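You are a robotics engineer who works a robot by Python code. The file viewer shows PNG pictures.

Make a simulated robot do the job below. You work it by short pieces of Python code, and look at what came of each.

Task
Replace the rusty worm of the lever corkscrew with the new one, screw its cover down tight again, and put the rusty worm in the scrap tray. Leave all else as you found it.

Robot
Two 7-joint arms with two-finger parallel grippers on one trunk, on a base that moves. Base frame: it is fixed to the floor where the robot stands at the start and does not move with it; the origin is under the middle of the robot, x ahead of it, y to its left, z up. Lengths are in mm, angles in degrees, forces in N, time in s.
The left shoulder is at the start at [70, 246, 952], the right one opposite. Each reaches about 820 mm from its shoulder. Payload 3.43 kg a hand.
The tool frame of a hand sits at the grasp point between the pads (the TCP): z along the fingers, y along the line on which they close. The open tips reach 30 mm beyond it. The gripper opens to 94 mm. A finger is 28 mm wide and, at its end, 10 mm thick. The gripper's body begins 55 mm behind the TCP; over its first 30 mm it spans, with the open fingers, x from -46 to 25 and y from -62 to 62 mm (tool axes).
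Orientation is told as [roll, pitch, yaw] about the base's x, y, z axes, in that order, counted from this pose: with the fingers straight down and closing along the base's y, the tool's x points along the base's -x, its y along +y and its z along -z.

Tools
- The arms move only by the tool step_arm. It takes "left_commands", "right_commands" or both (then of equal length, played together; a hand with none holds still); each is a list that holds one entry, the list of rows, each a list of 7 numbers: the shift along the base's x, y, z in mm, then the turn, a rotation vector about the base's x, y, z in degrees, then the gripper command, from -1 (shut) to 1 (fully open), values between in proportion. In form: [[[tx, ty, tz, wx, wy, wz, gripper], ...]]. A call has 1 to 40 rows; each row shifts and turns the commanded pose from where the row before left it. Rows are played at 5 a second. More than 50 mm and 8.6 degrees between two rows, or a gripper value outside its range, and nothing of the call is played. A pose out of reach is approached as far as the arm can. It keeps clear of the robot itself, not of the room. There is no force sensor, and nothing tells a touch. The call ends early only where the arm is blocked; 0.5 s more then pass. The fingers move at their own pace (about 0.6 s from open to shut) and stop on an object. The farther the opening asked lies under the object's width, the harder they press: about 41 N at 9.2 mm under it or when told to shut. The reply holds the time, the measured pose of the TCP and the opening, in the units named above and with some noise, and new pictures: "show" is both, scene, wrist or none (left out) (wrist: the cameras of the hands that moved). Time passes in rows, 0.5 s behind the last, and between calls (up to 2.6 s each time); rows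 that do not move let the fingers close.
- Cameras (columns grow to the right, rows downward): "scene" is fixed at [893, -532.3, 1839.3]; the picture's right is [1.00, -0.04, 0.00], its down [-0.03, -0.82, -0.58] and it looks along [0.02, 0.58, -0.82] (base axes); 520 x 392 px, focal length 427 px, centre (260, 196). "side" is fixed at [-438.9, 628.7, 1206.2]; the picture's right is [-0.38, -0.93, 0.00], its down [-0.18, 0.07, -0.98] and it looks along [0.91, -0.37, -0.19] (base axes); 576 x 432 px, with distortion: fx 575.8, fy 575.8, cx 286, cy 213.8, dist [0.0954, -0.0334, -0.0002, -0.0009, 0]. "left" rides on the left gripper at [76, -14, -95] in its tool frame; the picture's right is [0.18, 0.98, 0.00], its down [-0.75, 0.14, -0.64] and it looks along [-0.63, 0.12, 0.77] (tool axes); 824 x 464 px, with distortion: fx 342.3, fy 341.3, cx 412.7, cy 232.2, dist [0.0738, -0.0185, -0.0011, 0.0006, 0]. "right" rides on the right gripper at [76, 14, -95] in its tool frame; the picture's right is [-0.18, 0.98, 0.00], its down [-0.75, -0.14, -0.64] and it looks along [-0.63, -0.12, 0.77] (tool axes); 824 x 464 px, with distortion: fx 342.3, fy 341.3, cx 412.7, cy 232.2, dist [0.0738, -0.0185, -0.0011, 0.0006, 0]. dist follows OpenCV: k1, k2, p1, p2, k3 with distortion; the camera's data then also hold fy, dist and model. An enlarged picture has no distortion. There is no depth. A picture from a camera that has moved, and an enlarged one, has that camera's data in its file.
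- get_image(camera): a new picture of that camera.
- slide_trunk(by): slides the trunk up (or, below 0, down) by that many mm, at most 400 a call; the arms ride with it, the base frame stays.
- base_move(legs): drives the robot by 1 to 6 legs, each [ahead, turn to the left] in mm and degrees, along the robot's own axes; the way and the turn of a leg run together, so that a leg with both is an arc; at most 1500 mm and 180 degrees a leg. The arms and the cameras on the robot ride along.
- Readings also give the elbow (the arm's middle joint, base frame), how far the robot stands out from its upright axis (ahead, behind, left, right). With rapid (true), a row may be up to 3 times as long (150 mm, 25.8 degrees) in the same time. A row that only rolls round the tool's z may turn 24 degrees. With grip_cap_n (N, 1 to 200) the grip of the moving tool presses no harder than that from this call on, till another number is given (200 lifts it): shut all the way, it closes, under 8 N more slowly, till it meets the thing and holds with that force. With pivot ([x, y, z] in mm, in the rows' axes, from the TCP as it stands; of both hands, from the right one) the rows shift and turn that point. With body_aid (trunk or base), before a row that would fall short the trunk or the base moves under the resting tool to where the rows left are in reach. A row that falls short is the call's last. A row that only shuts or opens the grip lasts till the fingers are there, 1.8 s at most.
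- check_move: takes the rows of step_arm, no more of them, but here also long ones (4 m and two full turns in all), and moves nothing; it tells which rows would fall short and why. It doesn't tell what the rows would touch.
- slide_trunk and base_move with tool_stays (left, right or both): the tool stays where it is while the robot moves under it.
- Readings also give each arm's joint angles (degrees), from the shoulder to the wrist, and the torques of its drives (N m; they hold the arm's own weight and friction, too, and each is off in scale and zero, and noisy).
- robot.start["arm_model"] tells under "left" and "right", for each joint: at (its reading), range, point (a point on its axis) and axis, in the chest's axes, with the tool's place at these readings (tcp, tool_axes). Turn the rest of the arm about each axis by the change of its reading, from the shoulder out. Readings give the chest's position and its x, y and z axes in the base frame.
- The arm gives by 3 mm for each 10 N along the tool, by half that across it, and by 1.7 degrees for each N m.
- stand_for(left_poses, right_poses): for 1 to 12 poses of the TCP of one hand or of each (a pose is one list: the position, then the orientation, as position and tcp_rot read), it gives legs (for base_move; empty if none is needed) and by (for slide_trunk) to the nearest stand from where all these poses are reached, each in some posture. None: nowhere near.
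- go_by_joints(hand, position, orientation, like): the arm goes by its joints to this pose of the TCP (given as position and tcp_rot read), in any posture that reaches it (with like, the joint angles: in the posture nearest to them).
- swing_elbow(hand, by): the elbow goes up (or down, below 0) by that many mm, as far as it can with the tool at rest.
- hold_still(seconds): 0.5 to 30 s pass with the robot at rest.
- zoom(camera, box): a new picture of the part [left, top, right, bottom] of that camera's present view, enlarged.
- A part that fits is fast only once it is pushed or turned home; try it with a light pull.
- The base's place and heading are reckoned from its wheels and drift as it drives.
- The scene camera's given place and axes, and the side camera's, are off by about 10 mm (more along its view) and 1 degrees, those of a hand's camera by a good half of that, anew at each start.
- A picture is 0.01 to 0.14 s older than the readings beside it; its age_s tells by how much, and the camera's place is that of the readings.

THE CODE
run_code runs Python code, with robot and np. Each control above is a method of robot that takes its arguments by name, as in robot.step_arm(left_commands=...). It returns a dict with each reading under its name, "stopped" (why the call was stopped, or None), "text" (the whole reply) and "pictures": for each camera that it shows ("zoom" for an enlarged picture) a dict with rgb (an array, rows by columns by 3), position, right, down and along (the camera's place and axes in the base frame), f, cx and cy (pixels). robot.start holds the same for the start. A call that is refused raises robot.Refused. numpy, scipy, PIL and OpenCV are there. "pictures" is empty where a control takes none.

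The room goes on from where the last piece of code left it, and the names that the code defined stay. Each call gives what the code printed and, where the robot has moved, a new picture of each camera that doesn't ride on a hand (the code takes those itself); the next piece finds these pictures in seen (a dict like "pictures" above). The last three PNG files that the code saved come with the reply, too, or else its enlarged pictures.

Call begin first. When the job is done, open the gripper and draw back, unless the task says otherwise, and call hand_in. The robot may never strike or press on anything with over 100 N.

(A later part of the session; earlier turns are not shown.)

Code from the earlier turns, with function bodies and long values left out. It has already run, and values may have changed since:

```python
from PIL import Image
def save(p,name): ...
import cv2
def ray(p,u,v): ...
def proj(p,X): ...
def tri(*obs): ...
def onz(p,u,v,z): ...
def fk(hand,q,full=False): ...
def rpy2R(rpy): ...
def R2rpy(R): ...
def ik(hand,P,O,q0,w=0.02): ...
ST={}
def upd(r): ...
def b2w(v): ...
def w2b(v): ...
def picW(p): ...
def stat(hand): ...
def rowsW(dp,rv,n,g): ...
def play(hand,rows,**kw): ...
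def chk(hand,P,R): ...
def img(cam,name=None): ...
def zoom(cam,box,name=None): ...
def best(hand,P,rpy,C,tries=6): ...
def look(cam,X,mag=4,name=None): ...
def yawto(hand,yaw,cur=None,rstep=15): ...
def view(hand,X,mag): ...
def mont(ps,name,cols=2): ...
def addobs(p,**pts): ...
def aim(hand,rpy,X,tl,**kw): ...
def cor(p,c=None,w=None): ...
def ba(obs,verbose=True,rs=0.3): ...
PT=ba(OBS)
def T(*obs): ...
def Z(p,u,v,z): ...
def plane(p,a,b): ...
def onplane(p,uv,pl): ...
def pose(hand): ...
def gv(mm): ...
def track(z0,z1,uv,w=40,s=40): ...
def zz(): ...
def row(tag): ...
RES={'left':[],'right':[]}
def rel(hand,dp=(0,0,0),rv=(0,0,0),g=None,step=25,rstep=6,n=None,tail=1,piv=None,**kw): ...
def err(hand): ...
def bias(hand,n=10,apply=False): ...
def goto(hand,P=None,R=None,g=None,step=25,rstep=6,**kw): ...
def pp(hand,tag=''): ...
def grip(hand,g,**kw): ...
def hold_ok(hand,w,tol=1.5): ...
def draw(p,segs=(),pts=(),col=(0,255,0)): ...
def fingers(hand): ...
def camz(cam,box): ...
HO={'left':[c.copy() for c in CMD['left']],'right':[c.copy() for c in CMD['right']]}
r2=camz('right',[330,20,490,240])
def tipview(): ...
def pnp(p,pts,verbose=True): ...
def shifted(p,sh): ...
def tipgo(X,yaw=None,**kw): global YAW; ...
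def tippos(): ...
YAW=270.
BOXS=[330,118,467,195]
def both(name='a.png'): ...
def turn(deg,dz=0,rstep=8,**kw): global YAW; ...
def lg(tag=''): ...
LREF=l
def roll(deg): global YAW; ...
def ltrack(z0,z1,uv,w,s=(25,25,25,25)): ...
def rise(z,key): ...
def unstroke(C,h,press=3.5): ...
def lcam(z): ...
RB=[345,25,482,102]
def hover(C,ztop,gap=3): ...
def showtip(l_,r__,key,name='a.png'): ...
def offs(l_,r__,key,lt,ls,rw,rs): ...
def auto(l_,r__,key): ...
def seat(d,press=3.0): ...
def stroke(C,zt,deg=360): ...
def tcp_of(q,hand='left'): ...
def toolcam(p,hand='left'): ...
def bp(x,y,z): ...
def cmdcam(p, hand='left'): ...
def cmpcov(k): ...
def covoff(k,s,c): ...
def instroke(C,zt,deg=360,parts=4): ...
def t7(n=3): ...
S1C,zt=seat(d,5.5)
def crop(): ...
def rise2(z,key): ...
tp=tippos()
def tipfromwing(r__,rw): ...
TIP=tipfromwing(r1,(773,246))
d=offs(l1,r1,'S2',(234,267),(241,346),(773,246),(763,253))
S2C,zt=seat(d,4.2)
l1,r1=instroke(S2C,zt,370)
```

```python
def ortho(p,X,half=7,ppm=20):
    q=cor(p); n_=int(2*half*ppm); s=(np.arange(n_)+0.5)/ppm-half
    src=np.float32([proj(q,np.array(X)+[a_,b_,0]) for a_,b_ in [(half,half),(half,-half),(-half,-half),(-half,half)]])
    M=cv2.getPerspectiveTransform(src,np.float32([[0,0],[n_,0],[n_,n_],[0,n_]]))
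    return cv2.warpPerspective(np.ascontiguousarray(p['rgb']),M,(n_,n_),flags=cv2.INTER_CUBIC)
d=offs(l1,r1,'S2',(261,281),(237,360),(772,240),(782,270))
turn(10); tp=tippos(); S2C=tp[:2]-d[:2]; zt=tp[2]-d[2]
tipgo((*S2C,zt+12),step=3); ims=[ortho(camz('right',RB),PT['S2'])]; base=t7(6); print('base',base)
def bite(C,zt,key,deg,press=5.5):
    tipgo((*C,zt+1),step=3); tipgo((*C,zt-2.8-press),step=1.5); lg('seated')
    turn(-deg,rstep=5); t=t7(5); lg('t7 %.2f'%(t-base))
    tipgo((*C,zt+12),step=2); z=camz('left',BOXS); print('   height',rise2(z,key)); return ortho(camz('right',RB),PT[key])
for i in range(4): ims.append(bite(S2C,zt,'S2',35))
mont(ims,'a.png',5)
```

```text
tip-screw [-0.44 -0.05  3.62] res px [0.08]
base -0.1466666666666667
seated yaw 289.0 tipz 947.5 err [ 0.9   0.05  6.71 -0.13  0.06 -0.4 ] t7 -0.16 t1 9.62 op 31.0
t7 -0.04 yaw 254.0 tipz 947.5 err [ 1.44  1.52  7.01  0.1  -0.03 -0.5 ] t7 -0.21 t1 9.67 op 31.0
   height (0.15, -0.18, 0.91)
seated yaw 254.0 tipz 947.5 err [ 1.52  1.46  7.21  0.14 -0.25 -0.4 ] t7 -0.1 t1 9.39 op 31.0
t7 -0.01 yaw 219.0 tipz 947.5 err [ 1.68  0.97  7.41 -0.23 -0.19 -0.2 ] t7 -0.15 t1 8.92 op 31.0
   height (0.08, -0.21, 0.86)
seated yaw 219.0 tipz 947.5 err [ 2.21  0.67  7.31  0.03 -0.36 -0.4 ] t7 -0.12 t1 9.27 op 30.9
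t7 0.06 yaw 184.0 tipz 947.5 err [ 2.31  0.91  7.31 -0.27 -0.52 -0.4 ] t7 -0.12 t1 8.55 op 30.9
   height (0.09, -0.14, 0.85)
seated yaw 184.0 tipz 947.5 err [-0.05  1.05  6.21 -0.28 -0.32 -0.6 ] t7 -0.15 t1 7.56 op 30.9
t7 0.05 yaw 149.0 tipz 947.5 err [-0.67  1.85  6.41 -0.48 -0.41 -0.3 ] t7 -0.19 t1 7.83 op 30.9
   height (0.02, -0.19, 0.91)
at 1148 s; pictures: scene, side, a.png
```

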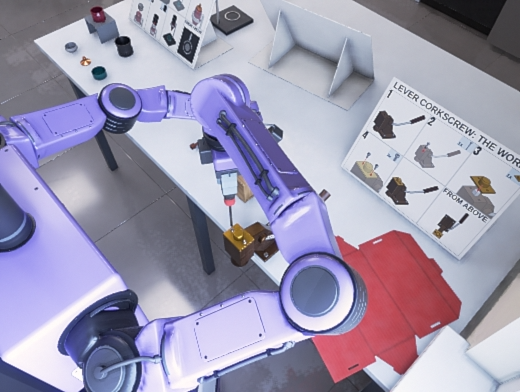

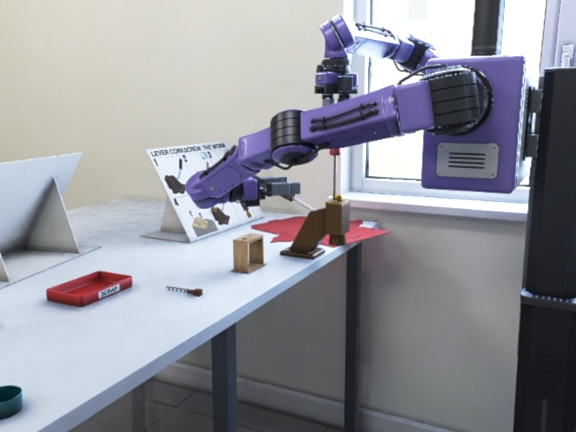

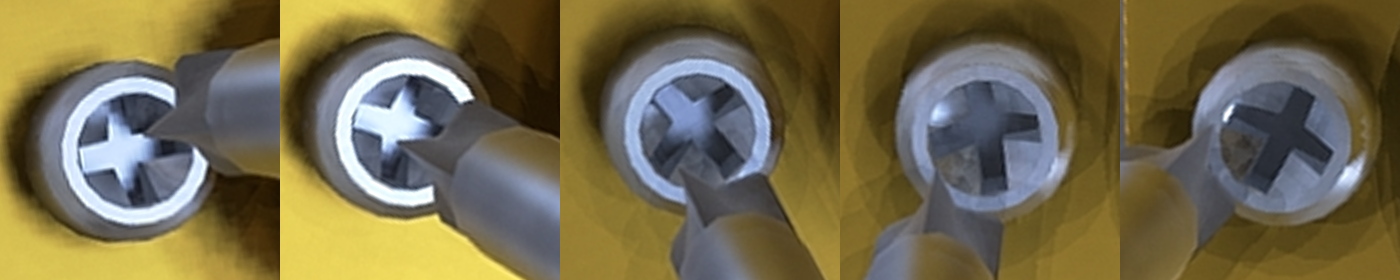

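```python
ims=[ims[-1]]
for i in range(3): ims.append(bite(S2C,zt,'S2',30))
mont(ims,'a.png',5)
```

```text
seated yaw 149.0 tipz 947.5 err [ 0.81  1.91 10.11 -0.   -0.58 -0.4 ] t7 -0.16 t1 5.8 op 30.9
t7 -0.00 yaw 119.0 tipz 947.5 err [ 0.48  1.32 10.51 -0.08 -0.27 -0.2 ] t7 -0.17 t1 5.26 op 30.9
   height (0.03, -0.17, 0.9)
seated yaw 119.0 tipz 947.5 err [ 1.08  2.51  9.61 -0.12 -0.41 -0.3 ] t7 -0.14 t1 4.33 op 30.9
t7 -0.02 yaw 89.0 tipz 947.5 err [ 0.95  1.53  9.71  0.09 -0.3  -0.3 ] t7 -0.17 t1 3.86 op 30.9
   height (0.02, -0.19, 0.91)
seated yaw 89.0 tipz 947.5 err [ 0.24  1.47 10.61  0.19 -0.3  -0.2 ] t7 -0.18 t1 4.51 op 30.9
t7 -0.01 yaw 59.0 tipz 947.5 err [ 0.23  2.4   9.01  0.15 -0.33 -0.1 ] t7 -0.16 t1 4.08 op 30.9
   height (0.02, -0.19, 0.9)
at 1176 s; pictures: scene, side, a.png
```

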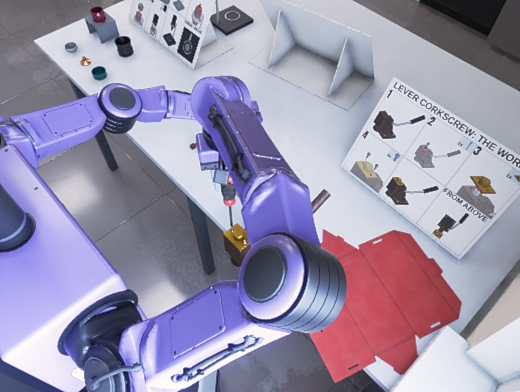

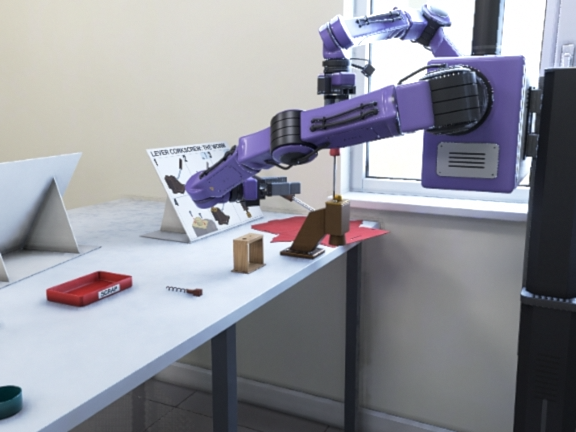

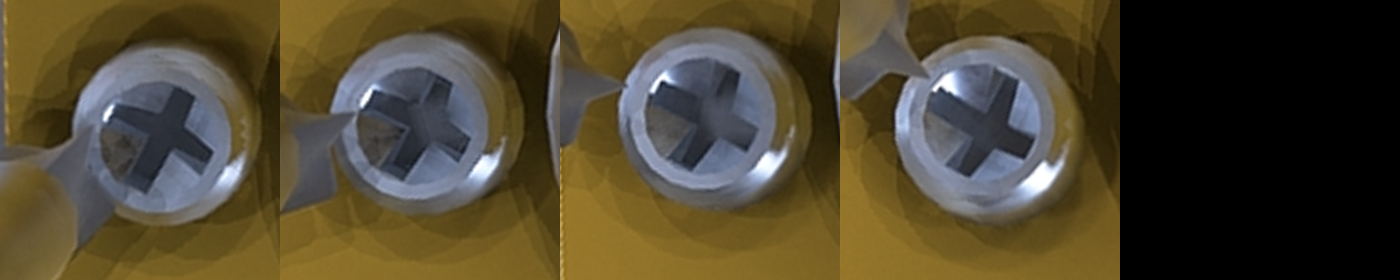

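```python
turn(279-YAW); l1,r1=hover(S2C,zt,4); showtip(l1,r1,'S2'); save(camz('right',[330,20,490,240]),'b.png')
```

```text
hover yaw 279.0 tipz 959.8 err [ 2.71  1.03 -0.79  0.18  0.13 -0.2 ] t7 -0.14 t1 13.24 op 30.9
left crop origin 430 167 right crop origin 310 160; x3
at 1184 s; pictures: scene, side, a.png, b.png
```

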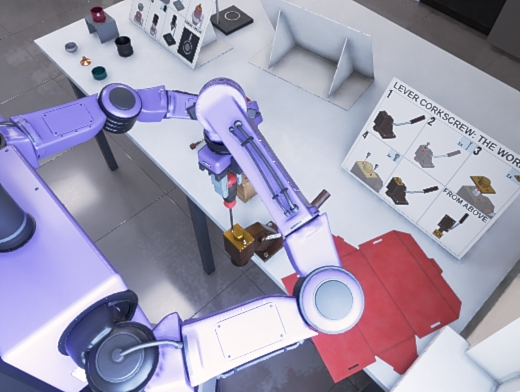

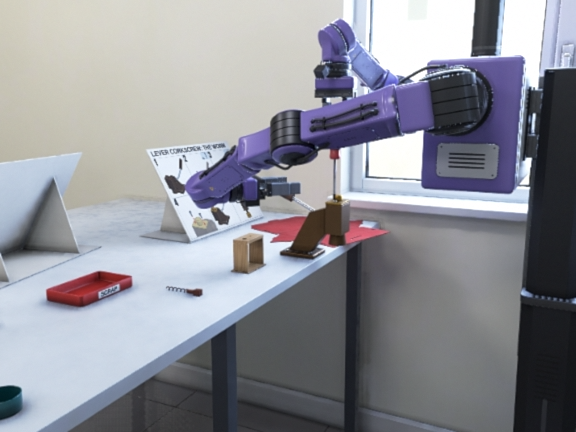

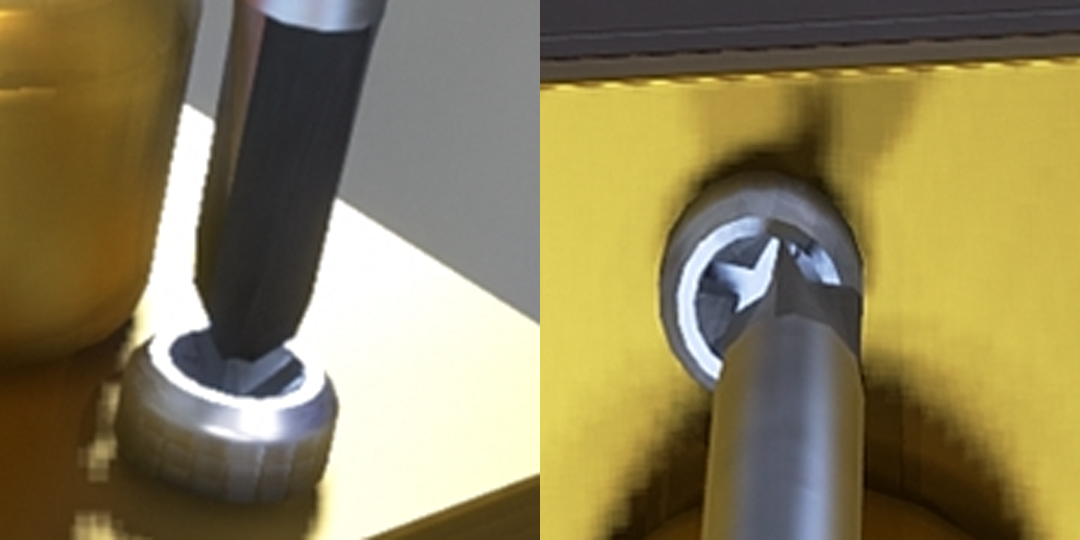

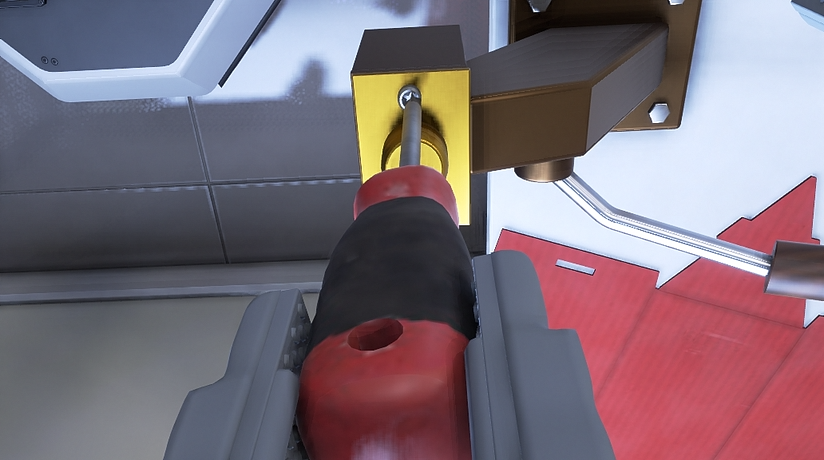

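```python
TIP=tipfromwing(r1,(781,240)); print(TIP)
d=offs(l1,r1,'S2',(241,359),(237,365),(781,240),(759,300))
tp=tippos(); S2C=tp[:2]-d[:2]; zt=tp[2]-d[2]
tipgo((*S2C,zt+4),step=2); turn(247-YAW); lg('hover')
tipgo((*S2C,zt+1),step=2); tipgo((*S2C,zt-2.8),step=1.5); lg('in'); tipgo((*S2C,zt-2.8-5.5),step=1.5); lg('pressed')
la=camz('left',BOXS); ims=[]
for i in range(6):
    turn(-10,rstep=5); t0=ST['right_joint torques'][6]; t=t7(4); lg('t7 first %.2f then %.2f'%(t0-base,t-base))
    if abs(t-base)>0.3: break
tipgo((*S2C,zt+12),step=2); z=camz('left',BOXS); print('   height',rise2(z,'S2'),rise2(z,'S1'))
mont([ortho(camz('right',RB),PT['S2']),la['rgb'][100:380,380:660],z['rgb'][100:380,380:660]],'a.png',3)
```

```text
[  0.1    0.15 198.3 ]
tip-screw [0.85 0.59 0.91] res px [1.78]
hover yaw 247.0 tipz 962.9 err [ 2.04  0.76 -2.38  0.17  0.14 -0.1 ] t7 -0.11 t1 13.7 op 30.9
in yaw 247.0 tipz 956.1 err [ 1.19  0.82 -0.68  0.04  0.09 -0.1 ] t7 -0.25 t1 12.85 op 30.9
pressed yaw 247.0 tipz 950.6 err [ 1.57  1.28  2.42  0.11 -0.26 -0.1 ] t7 -0.19 t1 9.45 op 30.9
t7 first 0.06 then 0.03 yaw 237.0 tipz 950.6 err [ 2.42  1.32  4.32 -0.11 -0.17 -0.  ] t7 -0.13 t1 8.93 op 30.9
t7 first 0.28 then 0.10 yaw 227.0 tipz 950.6 err [ 1.33  0.77  3.92  0.16 -0.42 -0.1 ] t7 -0.05 t1 9.22 op 30.9
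t7 first 0.18 then 0.15 yaw 217.0 tipz 950.6 err [ 1.18  0.73  3.62  0.04 -0.22  0.2 ] t7 -0.02 t1 8.56 op 30.9
t7 first 0.27 then 0.14 yaw 207.0 tipz 950.6 err [ 1.05  0.41  2.72  0.14 -0.27 -0.  ] t7 -0.04 t1 8.45 op 30.9
t7 first 0.29 then 0.18 yaw 197.0 tipz 950.6 err [ 1.13  0.81  3.12 -0.01 -0.32  0.2 ] t7 0.07 t1 8.62 op 30.9
t7 first 0.33 then 0.12 yaw 187.0 tipz 950.6 err [ 1.51  0.33  3.92  0.06 -0.5   0.4 ] t7 -0.04 t1 8.64 op 30.9
   height (-0.04, -0.21, 0.84) (-0.16, -0.06, 0.94)
at 1209 s; pictures: scene, side, a.png
```

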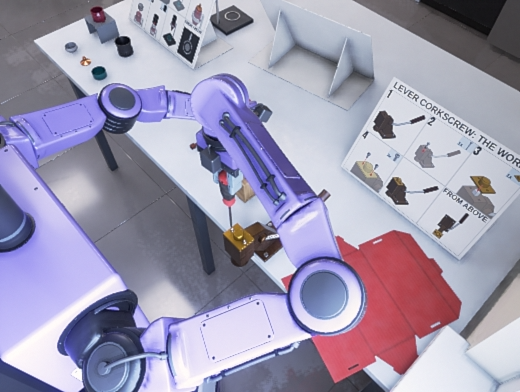

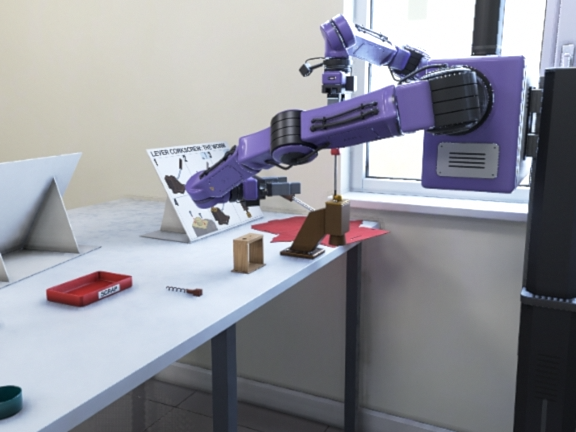

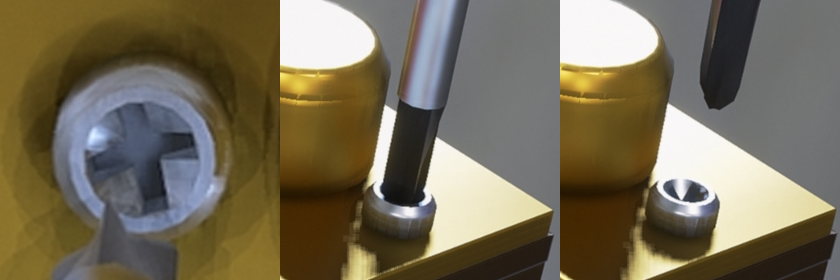

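```python
turn(279-YAW); l1,r1=hover(S2C,zt,4); showtip(l1,r1,'S2')
```

```text
hover yaw 279.0 tipz 962.9 err [ 3.16  0.52 -3.28  0.17  0.23 -0.3 ] t7 -0.15 t1 13.49 op 30.9
left crop origin 430 167 right crop origin 310 160; x3
at 1213 s; pictures: scene, side, a.png
```

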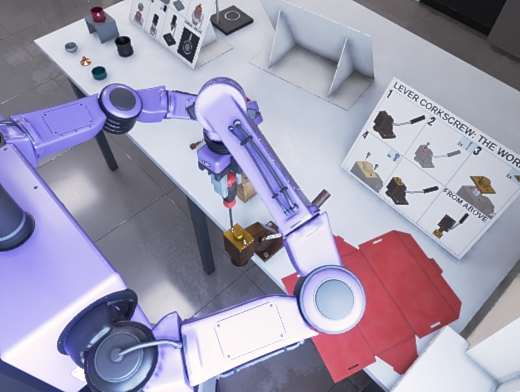

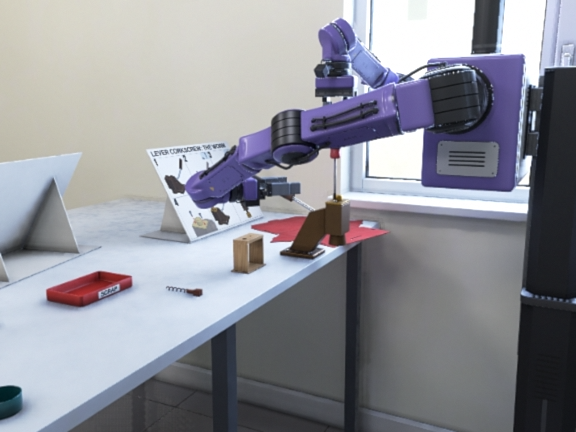

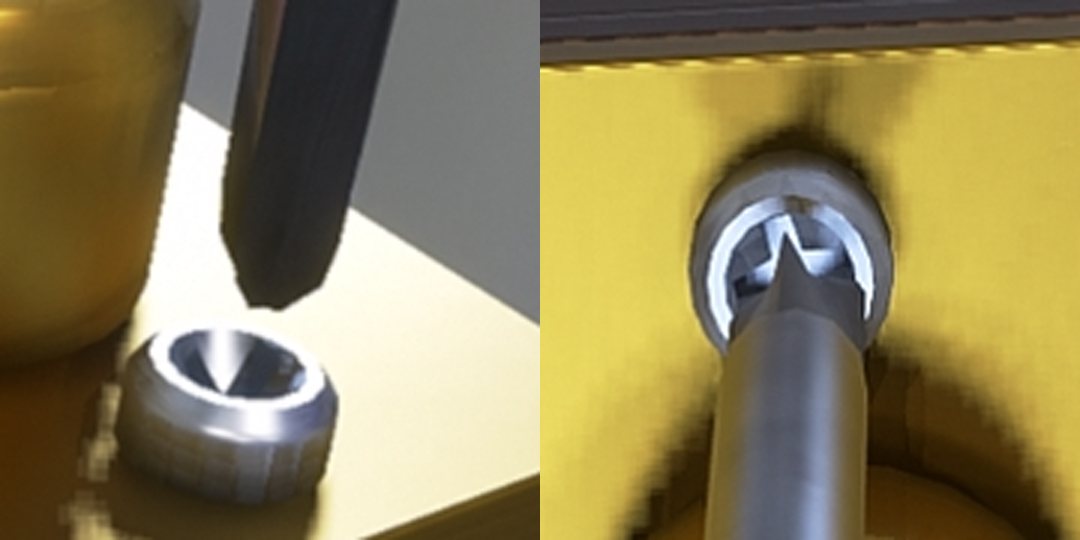

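```python
def firm(C,zt,key,nmax,lim=0.6,press=6.5):
    tipgo((*C,zt+1),step=2); tipgo((*C,zt-2.8),step=1.5); lg('in'); tipgo((*C,zt-2.8-press),step=1.5); lg('pressed')
    z0_=camz('left',BOXS); uv={'S2':(524,212),'S1':(285,55)}[key]; ims=[]
    for i in range(nmax):
        turn(-10,rstep=5); t0=ST['right_joint torques'][6]-base; e0=err('right')[5]; t=t7(2)-base
        lg('t7 first %.2f (lag %.1f) then %.2f'%(t0,e0,t))
        ims.append(camz('left',BOXS)['rgb'][uv[1]-50:uv[1]+150,uv[0]-80:uv[0]+50])
        if t0>lim or abs(ST['right_opening']-30.9)>0.8: break
    tipgo((*C,zt+12),step=2); z=camz('left',BOXS); print('   height',rise2(z,'S2'),rise2(z,'S1'))
    mont(ims,'a.png',len(ims)); mont([ortho(camz('right',RB),PT[key]),z['rgb'][80:360,220:680]],'b.png')
TIP=tipfromwing(r1,(786,233)); print(TIP)
d=offs(l1,r1,'S2',(267,307),(237,365),(786,233),(790,283))
tp=tippos(); S2C=tp[:2]-d[:2]; zt=tp[2]-d[2]; turn(10)
firm(S2C,zt,'S2',8)
```

```text
[  0.34   0.42 198.3 ]
tip-screw [-0.19  0.67  3.09] res px [0.27]
in yaw 289.0 tipz 957.0 err [ 3.54  0.45 -1.79  0.09  0.35 -0.1 ] t7 -0.18 t1 13.36 op 30.9
pressed yaw 289.0 tipz 950.5 err [ 0.1   1.64  3.51  0.22 -0.03 -0.4 ] t7 -0.3 t1 8.13 op 30.9
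t7 first 0.10 (lag 0.1) then 0.05 yaw 279.0 tipz 950.5 err [-0.28  1.83  3.51  0.13 -0.18  0.1 ] t7 -0.12 t1 8.56 op 30.9
t7 first 0.30 (lag 0.7) then 0.15 yaw 269.0 tipz 950.5 err [ 0.43  1.74  3.21 -0.   -0.3   0.2 ] t7 -0.05 t1 8.68 op 30.9
t7 first 0.32 (lag 0.5) then 0.21 yaw 259.0 tipz 950.5 err [ 0.21 -0.06  2.01  0.04 -0.31 -0.  ] t7 0.06 t1 8.34 op 30.9
t7 first 0.35 (lag 0.3) then 0.18 yaw 249.0 tipz 950.5 err [ 0.39  0.64  3.61  0.02 -0.22 -0.  ] t7 0.05 t1 9.11 op 30.9
t7 first 0.38 (lag 0.6) then 0.22 yaw 239.0 tipz 950.5 err [ 0.66  0.86  3.61 -0.24 -0.21 -0.1 ] t7 0.05 t1 9.39 op 30.9
t7 first 0.44 (lag 1.1) then 0.26 yaw 229.0 tipz 950.5 err [-0.01  1.2   3.01  0.25 -0.48  0.2 ] t7 0.07 t1 8.83 op 30.9
t7 first 0.42 (lag 0.8) then 0.26 yaw 219.0 tipz 950.5 err [ 0.46  1.36  3.01  0.11 -0.3   0.3 ] t7 0.1 t1 9.26 op 30.9
t7 first 0.36 (lag 0.9) then 0.26 yaw 209.0 tipz 950.5 err [ 1.76 -0.1   3.81  0.06 -0.31  0.2 ] t7 0.05 t1 8.1 op 30.9
   height (-0.08, -0.25, 0.87) (-0.14, -0.06, 0.94)
at 1235 s; pictures: scene, side, a.png, b.png
```

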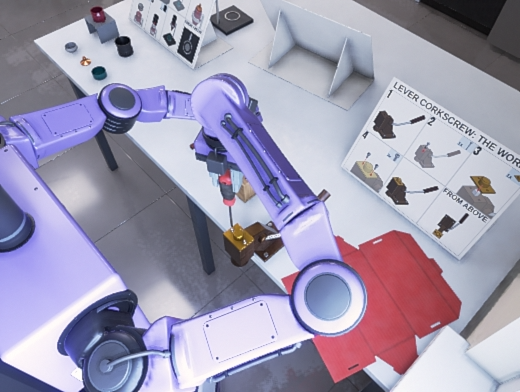

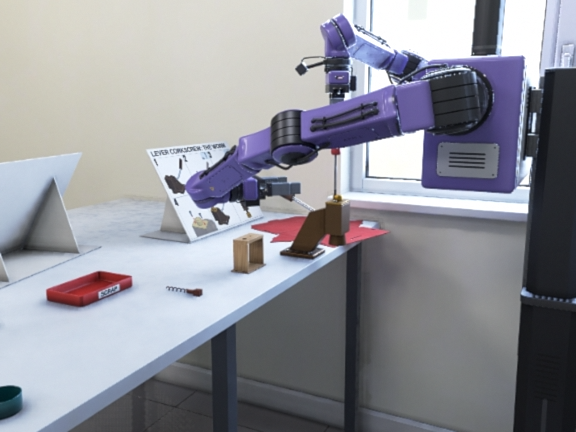

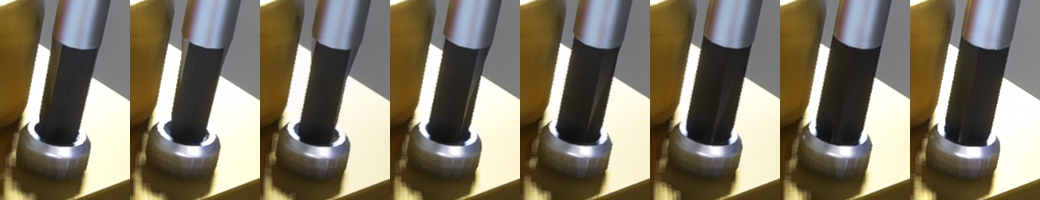

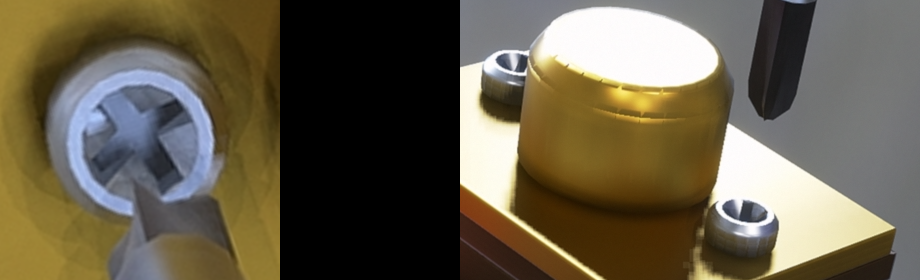

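```python
tipgo((*S2C,988),step=4); S1C=S2C+(PT['S1']-PT['S2'])[:2]; tipgo((*S1C,988),step=8); turn(279-YAW)
tipgo((*S1C,zt+12),step=4); o1=ortho(camz('right',RB),PT['S1']); Image.fromarray(o1).save('b.png')
l1,r1=hover(S1C,zt,4); showtip(l1,r1,'S1')
```

```text
hover yaw 279.0 tipz 963.8 err [ 1.74 -0.85 -3.39  0.08  0.11 -0.4 ] t7 -0.2 t1 13.43 op 30.9
left crop origin 197 16 right crop origin 310 160; x3
at 1243 s; pictures: scene, side, b.png, a.png
```

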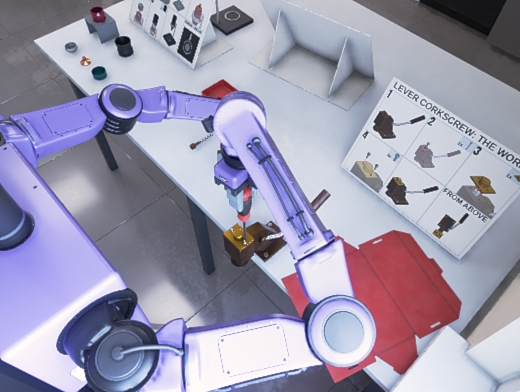

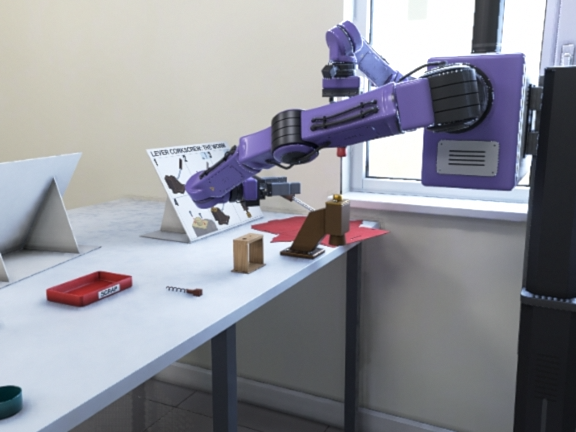

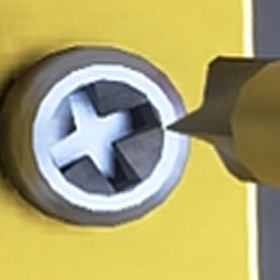

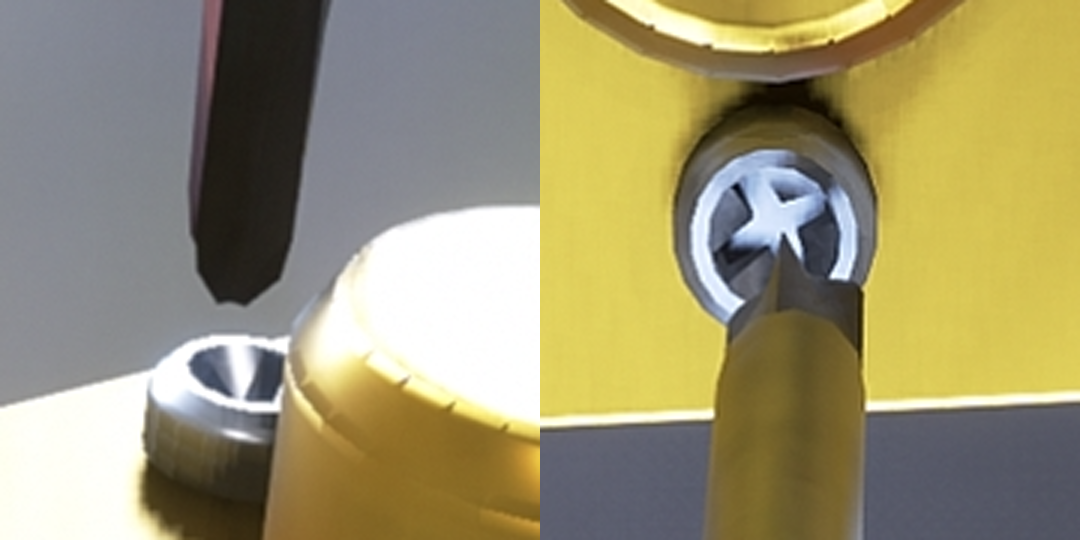

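```python
TIP=tipfromwing(r1,(782,233))
d=offs(l1,r1,'S1',(234,303),(245,374),(782,233),(775,235))
tp=tippos(); S1C=tp[:2]-d[:2]; zt=tp[2]-d[2]; turn(21)
firm(S1C,zt,'S1',9,lim=0.43)
```

```text
tip-screw [ 0.18 -1.33  2.91] res px [1.19]
in yaw 300.0 tipz 958.1 err [ 0.54  0.45 -3.08  0.17  0.1  -0.2 ] t7 -0.23 t1 12.55 op 30.9
pressed yaw 300.0 tipz 951.6 err [-0.96  0.53  2.32  0.09  0.05 -0.3 ] t7 -0.23 t1 9.13 op 30.9
t7 first 0.04 (lag 0.2) then 0.06 yaw 290.0 tipz 951.6 err [-0.43  0.28  2.32  0.15  0.16  0.1 ] t7 -0.1 t1 9.35 op 30.9
t7 first 0.22 (lag 0.6) then 0.08 yaw 280.0 tipz 951.6 err [-0.55  0.02  2.32  0.3   0.05 -0.  ] t7 -0.1 t1 9.63 op 31.0
t7 first 0.36 (lag 0.4) then 0.12 yaw 270.0 tipz 951.6 err [-0.67  0.54  2.32  0.2   0.   -0.  ] t7 -0.08 t1 9.19 op 31.0
t7 first 0.40 (lag 0.6) then 0.17 yaw 260.0 tipz 951.6 err [1.53 1.17 2.82 0.12 0.08 0.1 ] t7 -0.03 t1 9.25 op 30.8
t7 first 0.31 (lag 0.6) then 0.24 yaw 250.0 tipz 951.6 err [ 0.44  0.38  2.42  0.19 -0.07  0.1 ] t7 0.03 t1 8.98 op 31.3
t7 first 0.27 (lag 0.4) then 0.21 yaw 240.0 tipz 951.6 err [ 0.69  0.26  2.42  0.22 -0.01  0.3 ] t7 0.05 t1 8.7 op 31.3
t7 first 0.38 (lag 0.5) then 0.31 yaw 230.0 tipz 951.6 err [ 1.49 -1.24  1.62  0.22 -0.05  0.2 ] t7 0.11 t1 9.12 op 30.9
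t7 first 0.45 (lag 0.7) then 0.35 yaw 220.0 tipz 951.6 err [-0.01 -0.31  1.82  0.33 -0.24  0.4 ] t7 0.17 t1 8.94 op 30.9
   height (-0.08, -0.25, 0.87) (-0.13, -0.17, 0.84)
at 1265 s; pictures: scene, side, a.png, b.png
```

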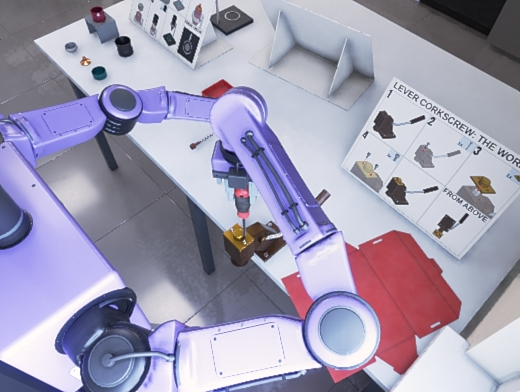

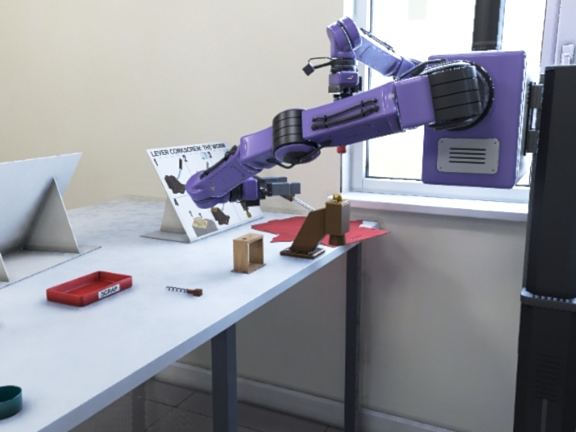

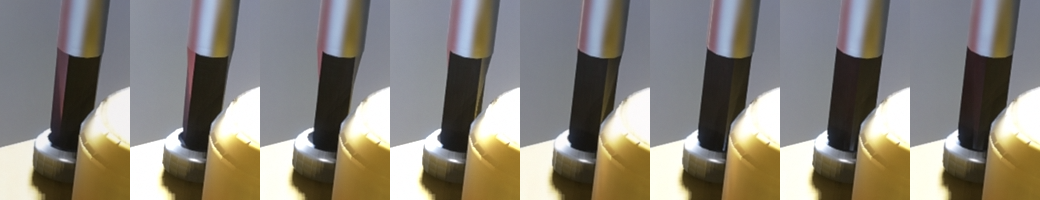

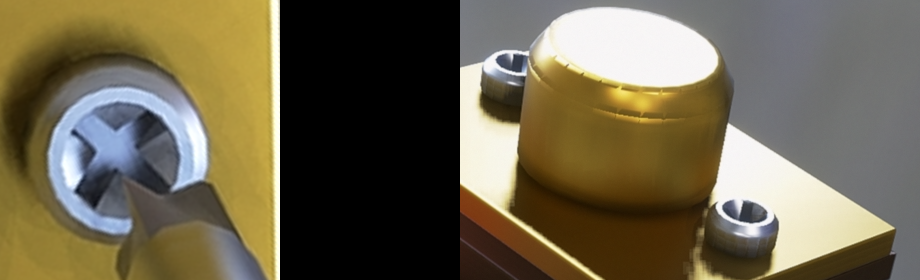

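```python
RES['right']=[]
rel('right',(0,0,25),step=4); rel('right',(0,0,10),step=4); turn(90-YAW); rel('right',(0,0,-2)); rel('right',(0,0,2)); bias('right',5,True)
zf=camz('left',BOXS); save(zf,'c.png')
RES['left']=[]
goto('left',(735,-440,1050),step=12); goto('left',(690.3,-380,1071),HO['left'][1],step=12,rstep=6,g=gv(66)); rel('left',(0,2,0)); rel('left',(0,-2,0)); bias('left',3,True)
goto('left',(690.3,-380,1071),HO['left'][1])
goto('right',(690.5,-486.3,1195),(0,0,90),step=10); goto('right',(690.5,-486.3,1119),step=8); pp('right'); pp('left'); hold_ok('right',30.9)
r5=camz('right',[330,20,490,240]); mont([r5,r2],'a.png',1); img('left','b.png');
```

```text
right bias [ 2.23 -0.36 -3.32  0.11  0.07 -0.24] sd [0.42 0.46 0.59 0.05 0.04 0.05] 5
left bias [ 0.48  0.25 -1.29  0.18  0.11 -0.13] sd [0.5  0.92 0.22 0.05 0.01 0.17] 3
 right cmd [ 690.5 -486.3 1119. ] [ 0.  0. 90.] err [-0.03 -0.13 -1.2   0.1   0.1  -0.2 ] open 30.9 tq [13.88  3.18  7.05 -4.46 -0.12  0.17 -0.15]
 left cmd [ 690.3 -380.  1071. ] [ 14.04  87.73 104.04] err [ 0.31  0.5  -0.49 -0.22 -0.25  0.3 ] open 66.2 tq [12.29 -2.48  7.53  0.55  0.25 -0.18  0.11]
at 1285 s; pictures: scene, side, c.png, a.png, b.png
```

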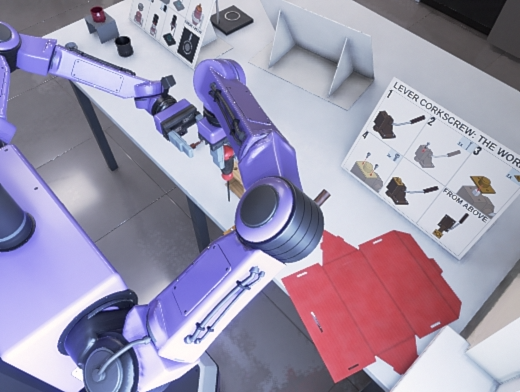

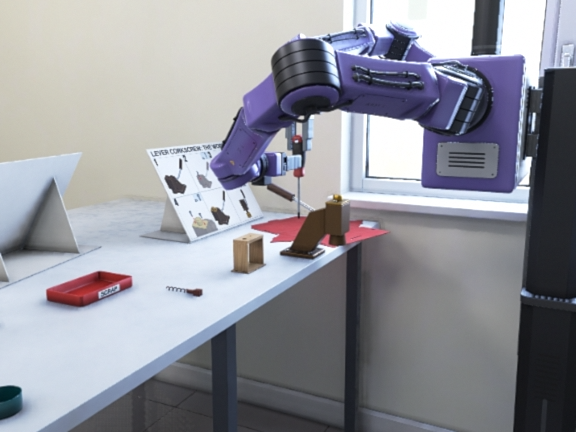

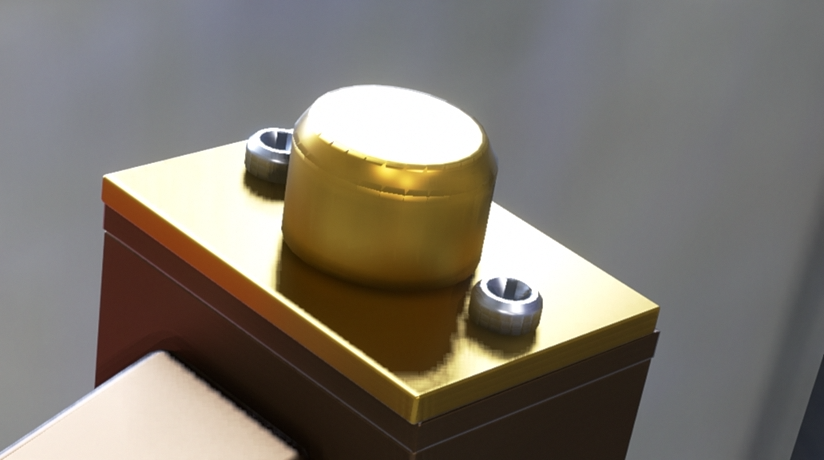

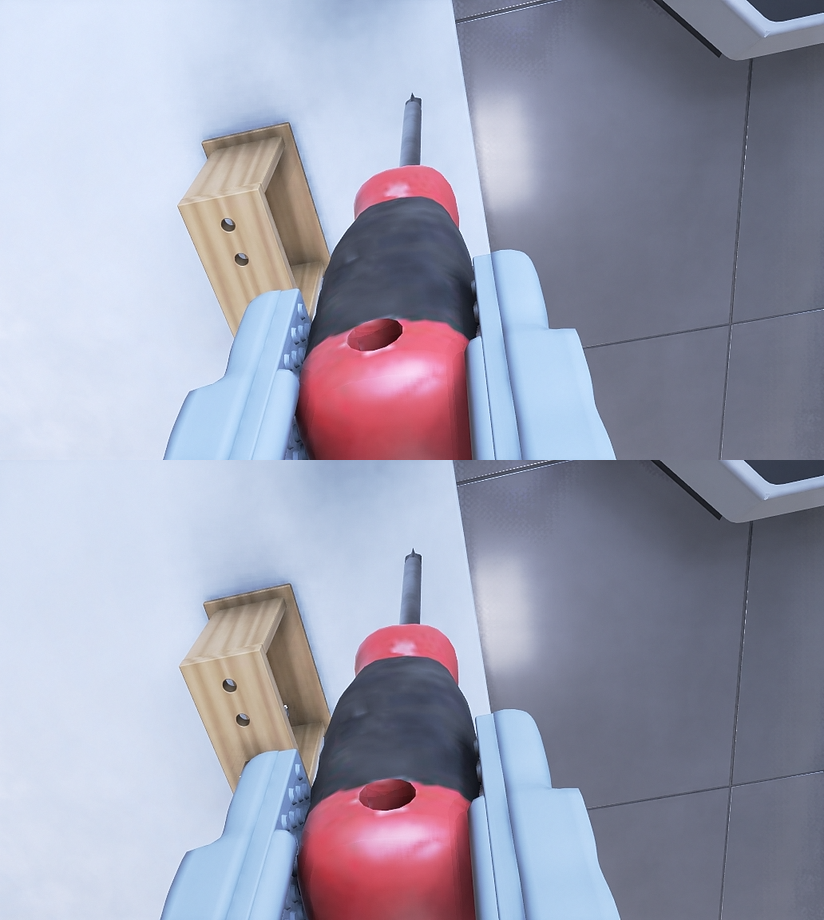

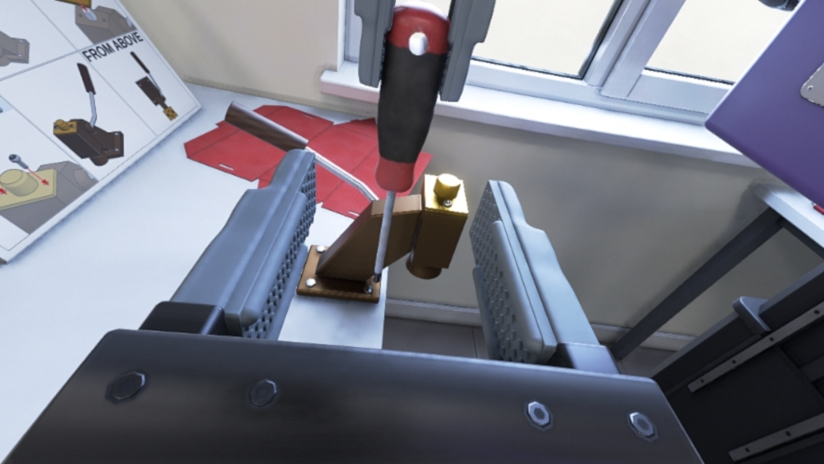

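```python
rel('right',rv=(0,0,-6.5))
goto('left',(690.3,-440,1069.5),step=12); goto('left',(690.3,-470,1069.5),step=6); pp('left')
a=camz('left',[220,40,620,300]); save(a,'a.png'); zoom('side',[255,105,350,205],'b.png'); save(camz('right',[330,20,490,240]),'c.png')
```

```text
left cmd [ 690.3 -470.  1069.5] [ 14.04  87.73 104.04] err [-0.64  1.48  0.01 -0.02 -0.23  0.4 ] open 66.2 tq [13.12 -1.08  7.4   0.46  0.1  -0.2   0.05]
at 1288 s; pictures: scene, side, a.png, b.png, c.png
```

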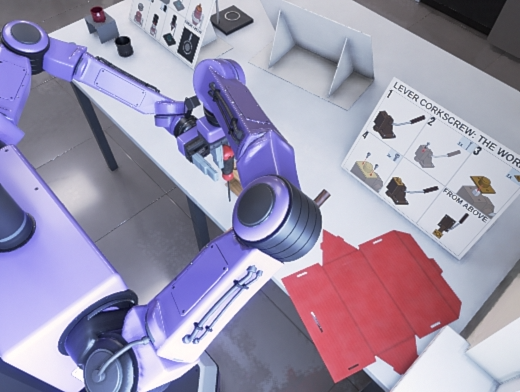

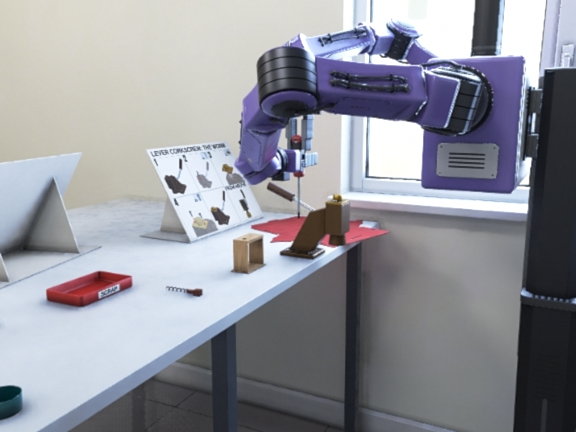

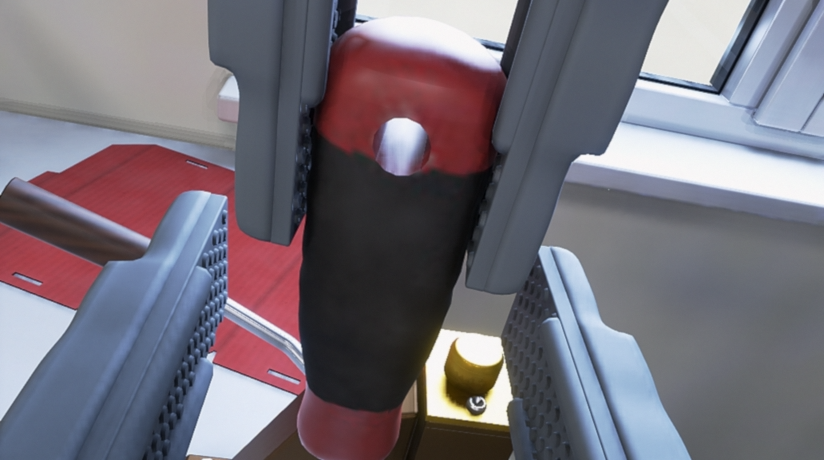

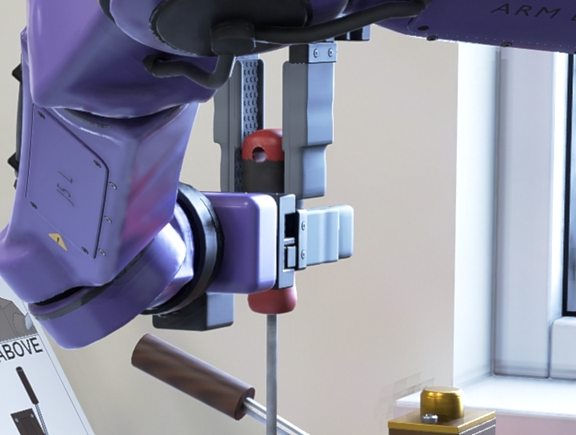

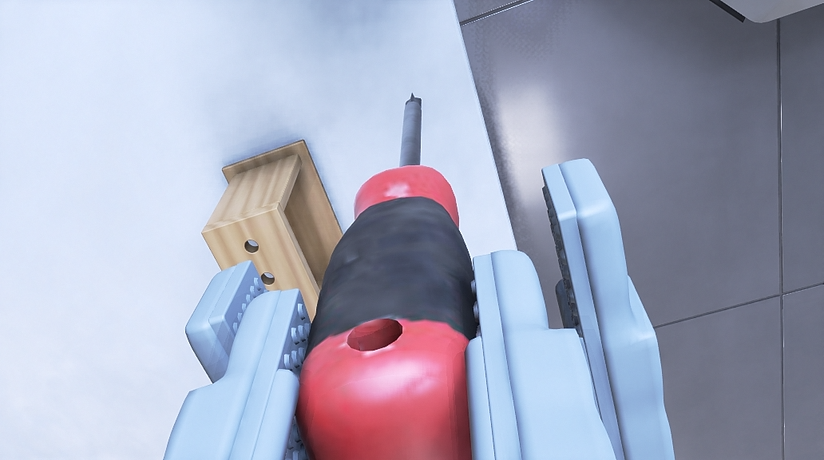

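```python
rel('left',(0,-1.0,0.8)); grip('left',gv(42)); grip('left',-1); pp('left'); pp('right'); a=camz('left',[220,40,620,300]); wL=ST['left_opening']
grip('right',gv(60)); upd(robot.hold_still(seconds=3)); pp('left'); hold_ok('left',wL,0.8); b=camz('left',[220,40,620,300])
rel('right',(0,0,85),step=8); hold_ok('left',wL,0.8)
goto('right',(670,-720,1230),(0,0,60),step=15,g=1); hold_ok('left',wL,0.8)
c=camz('left',[280,100,540,330]); mont([a,b,c],'a.png',1)
```

```text
left cmd [ 690.3 -471.  1070.3] [ 14.04  87.73 104.04] err [-0.54 -0.21 -0.19 -0.22 -0.27  0.3 ] open 31.8 tq [13.37 -0.55  7.34 -0.64  0.12 -0.24  0.07]
 right cmd [ 690.5 -486.3 1119. ] [ 0.   0.  83.5] err [ 0.14 -0.4  -1.2  -0.12 -0.19 -0.3 ] open 30.9 tq [14.33  3.64  7.26 -4.65  0.06  0.05 -0.18]
 left cmd [ 690.3 -471.  1070.3] [ 14.04  87.73 104.04] err [-0.34 -0.12 -0.39 -0.12 -0.23  0.4 ] open 31.8 tq [14.06 -0.6   7.74 -0.35  0.19 -0.32  0.05]
at 1301 s; pictures: scene, side, a.png
```

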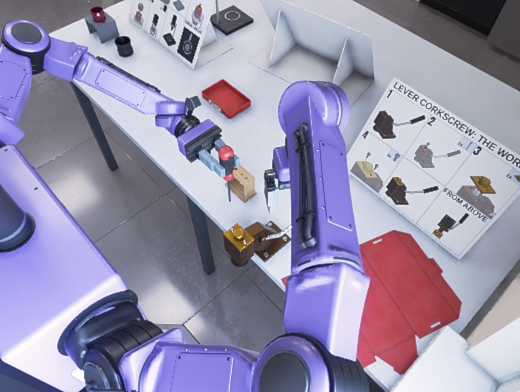

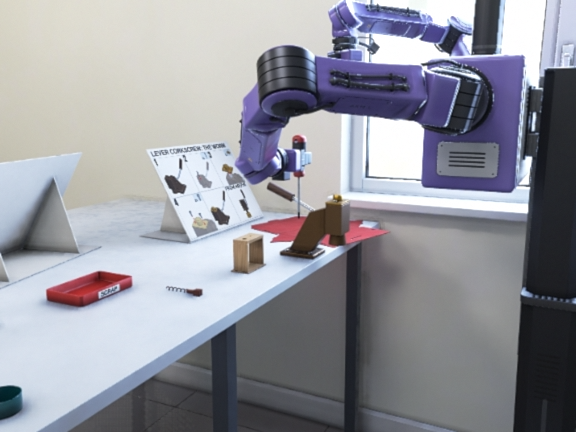

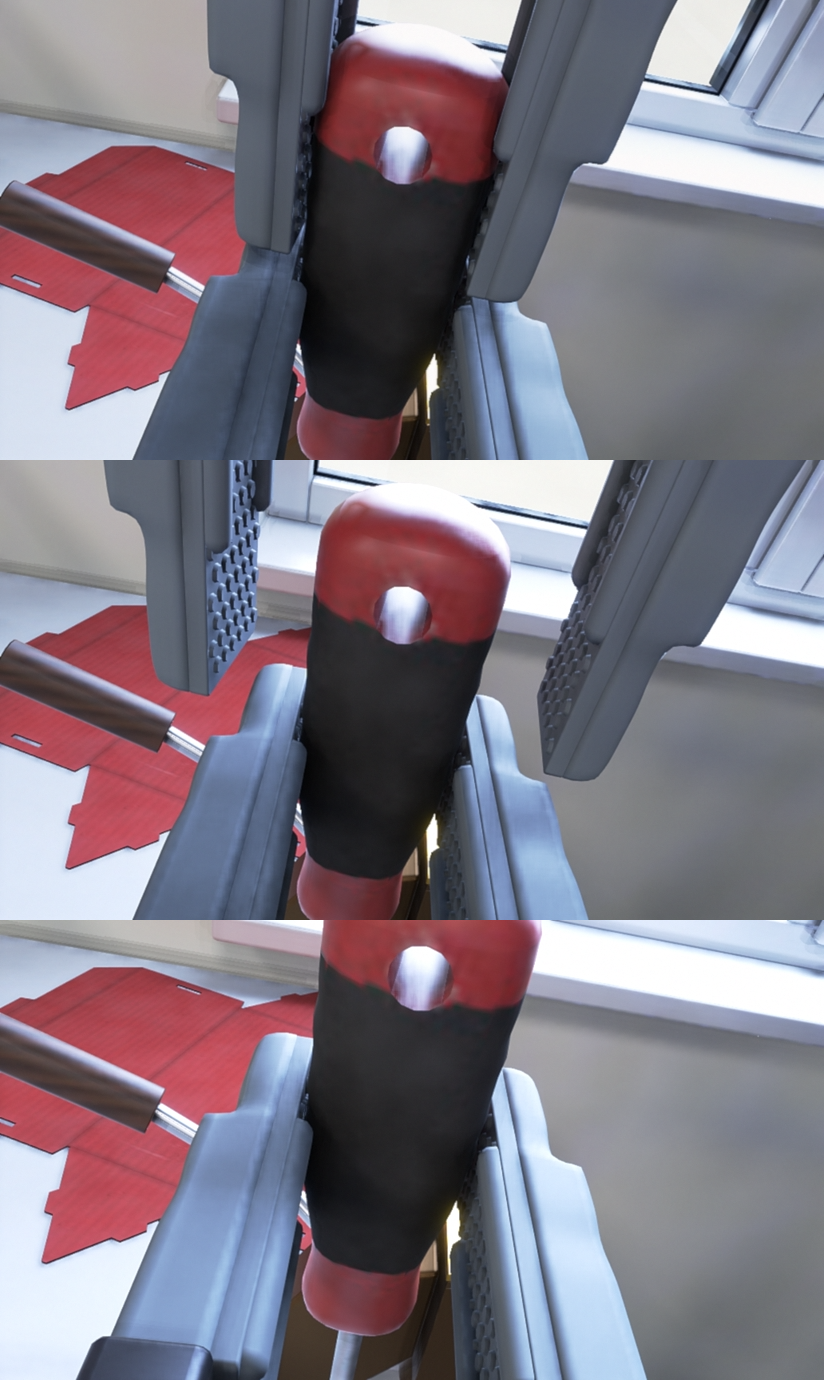

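```python
goto('left',(750,-330,1070),(0,45,45),step=12,rstep=4); hold_ok('left',wL,0.8)
goto('left',(790,-276,1000),(0,2.4,10.6),step=12,rstep=4); hold_ok('left',wL,0.8); RES['left']=[]
for zc in (920,880,860,848): goto('left',(790.3,-276,zc),step=10 if zc>870 else 5)
bias('left',4,True); goto('left',(790.3,-276,840),(0,2.4,10.6),step=3); pp('left'); hold_ok('left',wL,0.8)
zoom('side',[155,215,275,300],'a.png'); save(camz('left',[280,100,540,330]),'b.png')
```

```text
left bias [-0.8  -0.3   0.06 -0.49 -0.09 -0.08] sd [0.64 0.23 0.61 0.   0.   0.  ] 4
 left cmd [ 790.3 -276.   840. ] [ 0.   2.4 10.6] err [-0.91 -1.8  -0.39  0.2   0.04 -0.21] open 31.8 tq [18.61 -1.17  4.31 -3.56 -0.37  0.11 -0.02]
at 1315 s; pictures: scene, side, a.png, b.png
```

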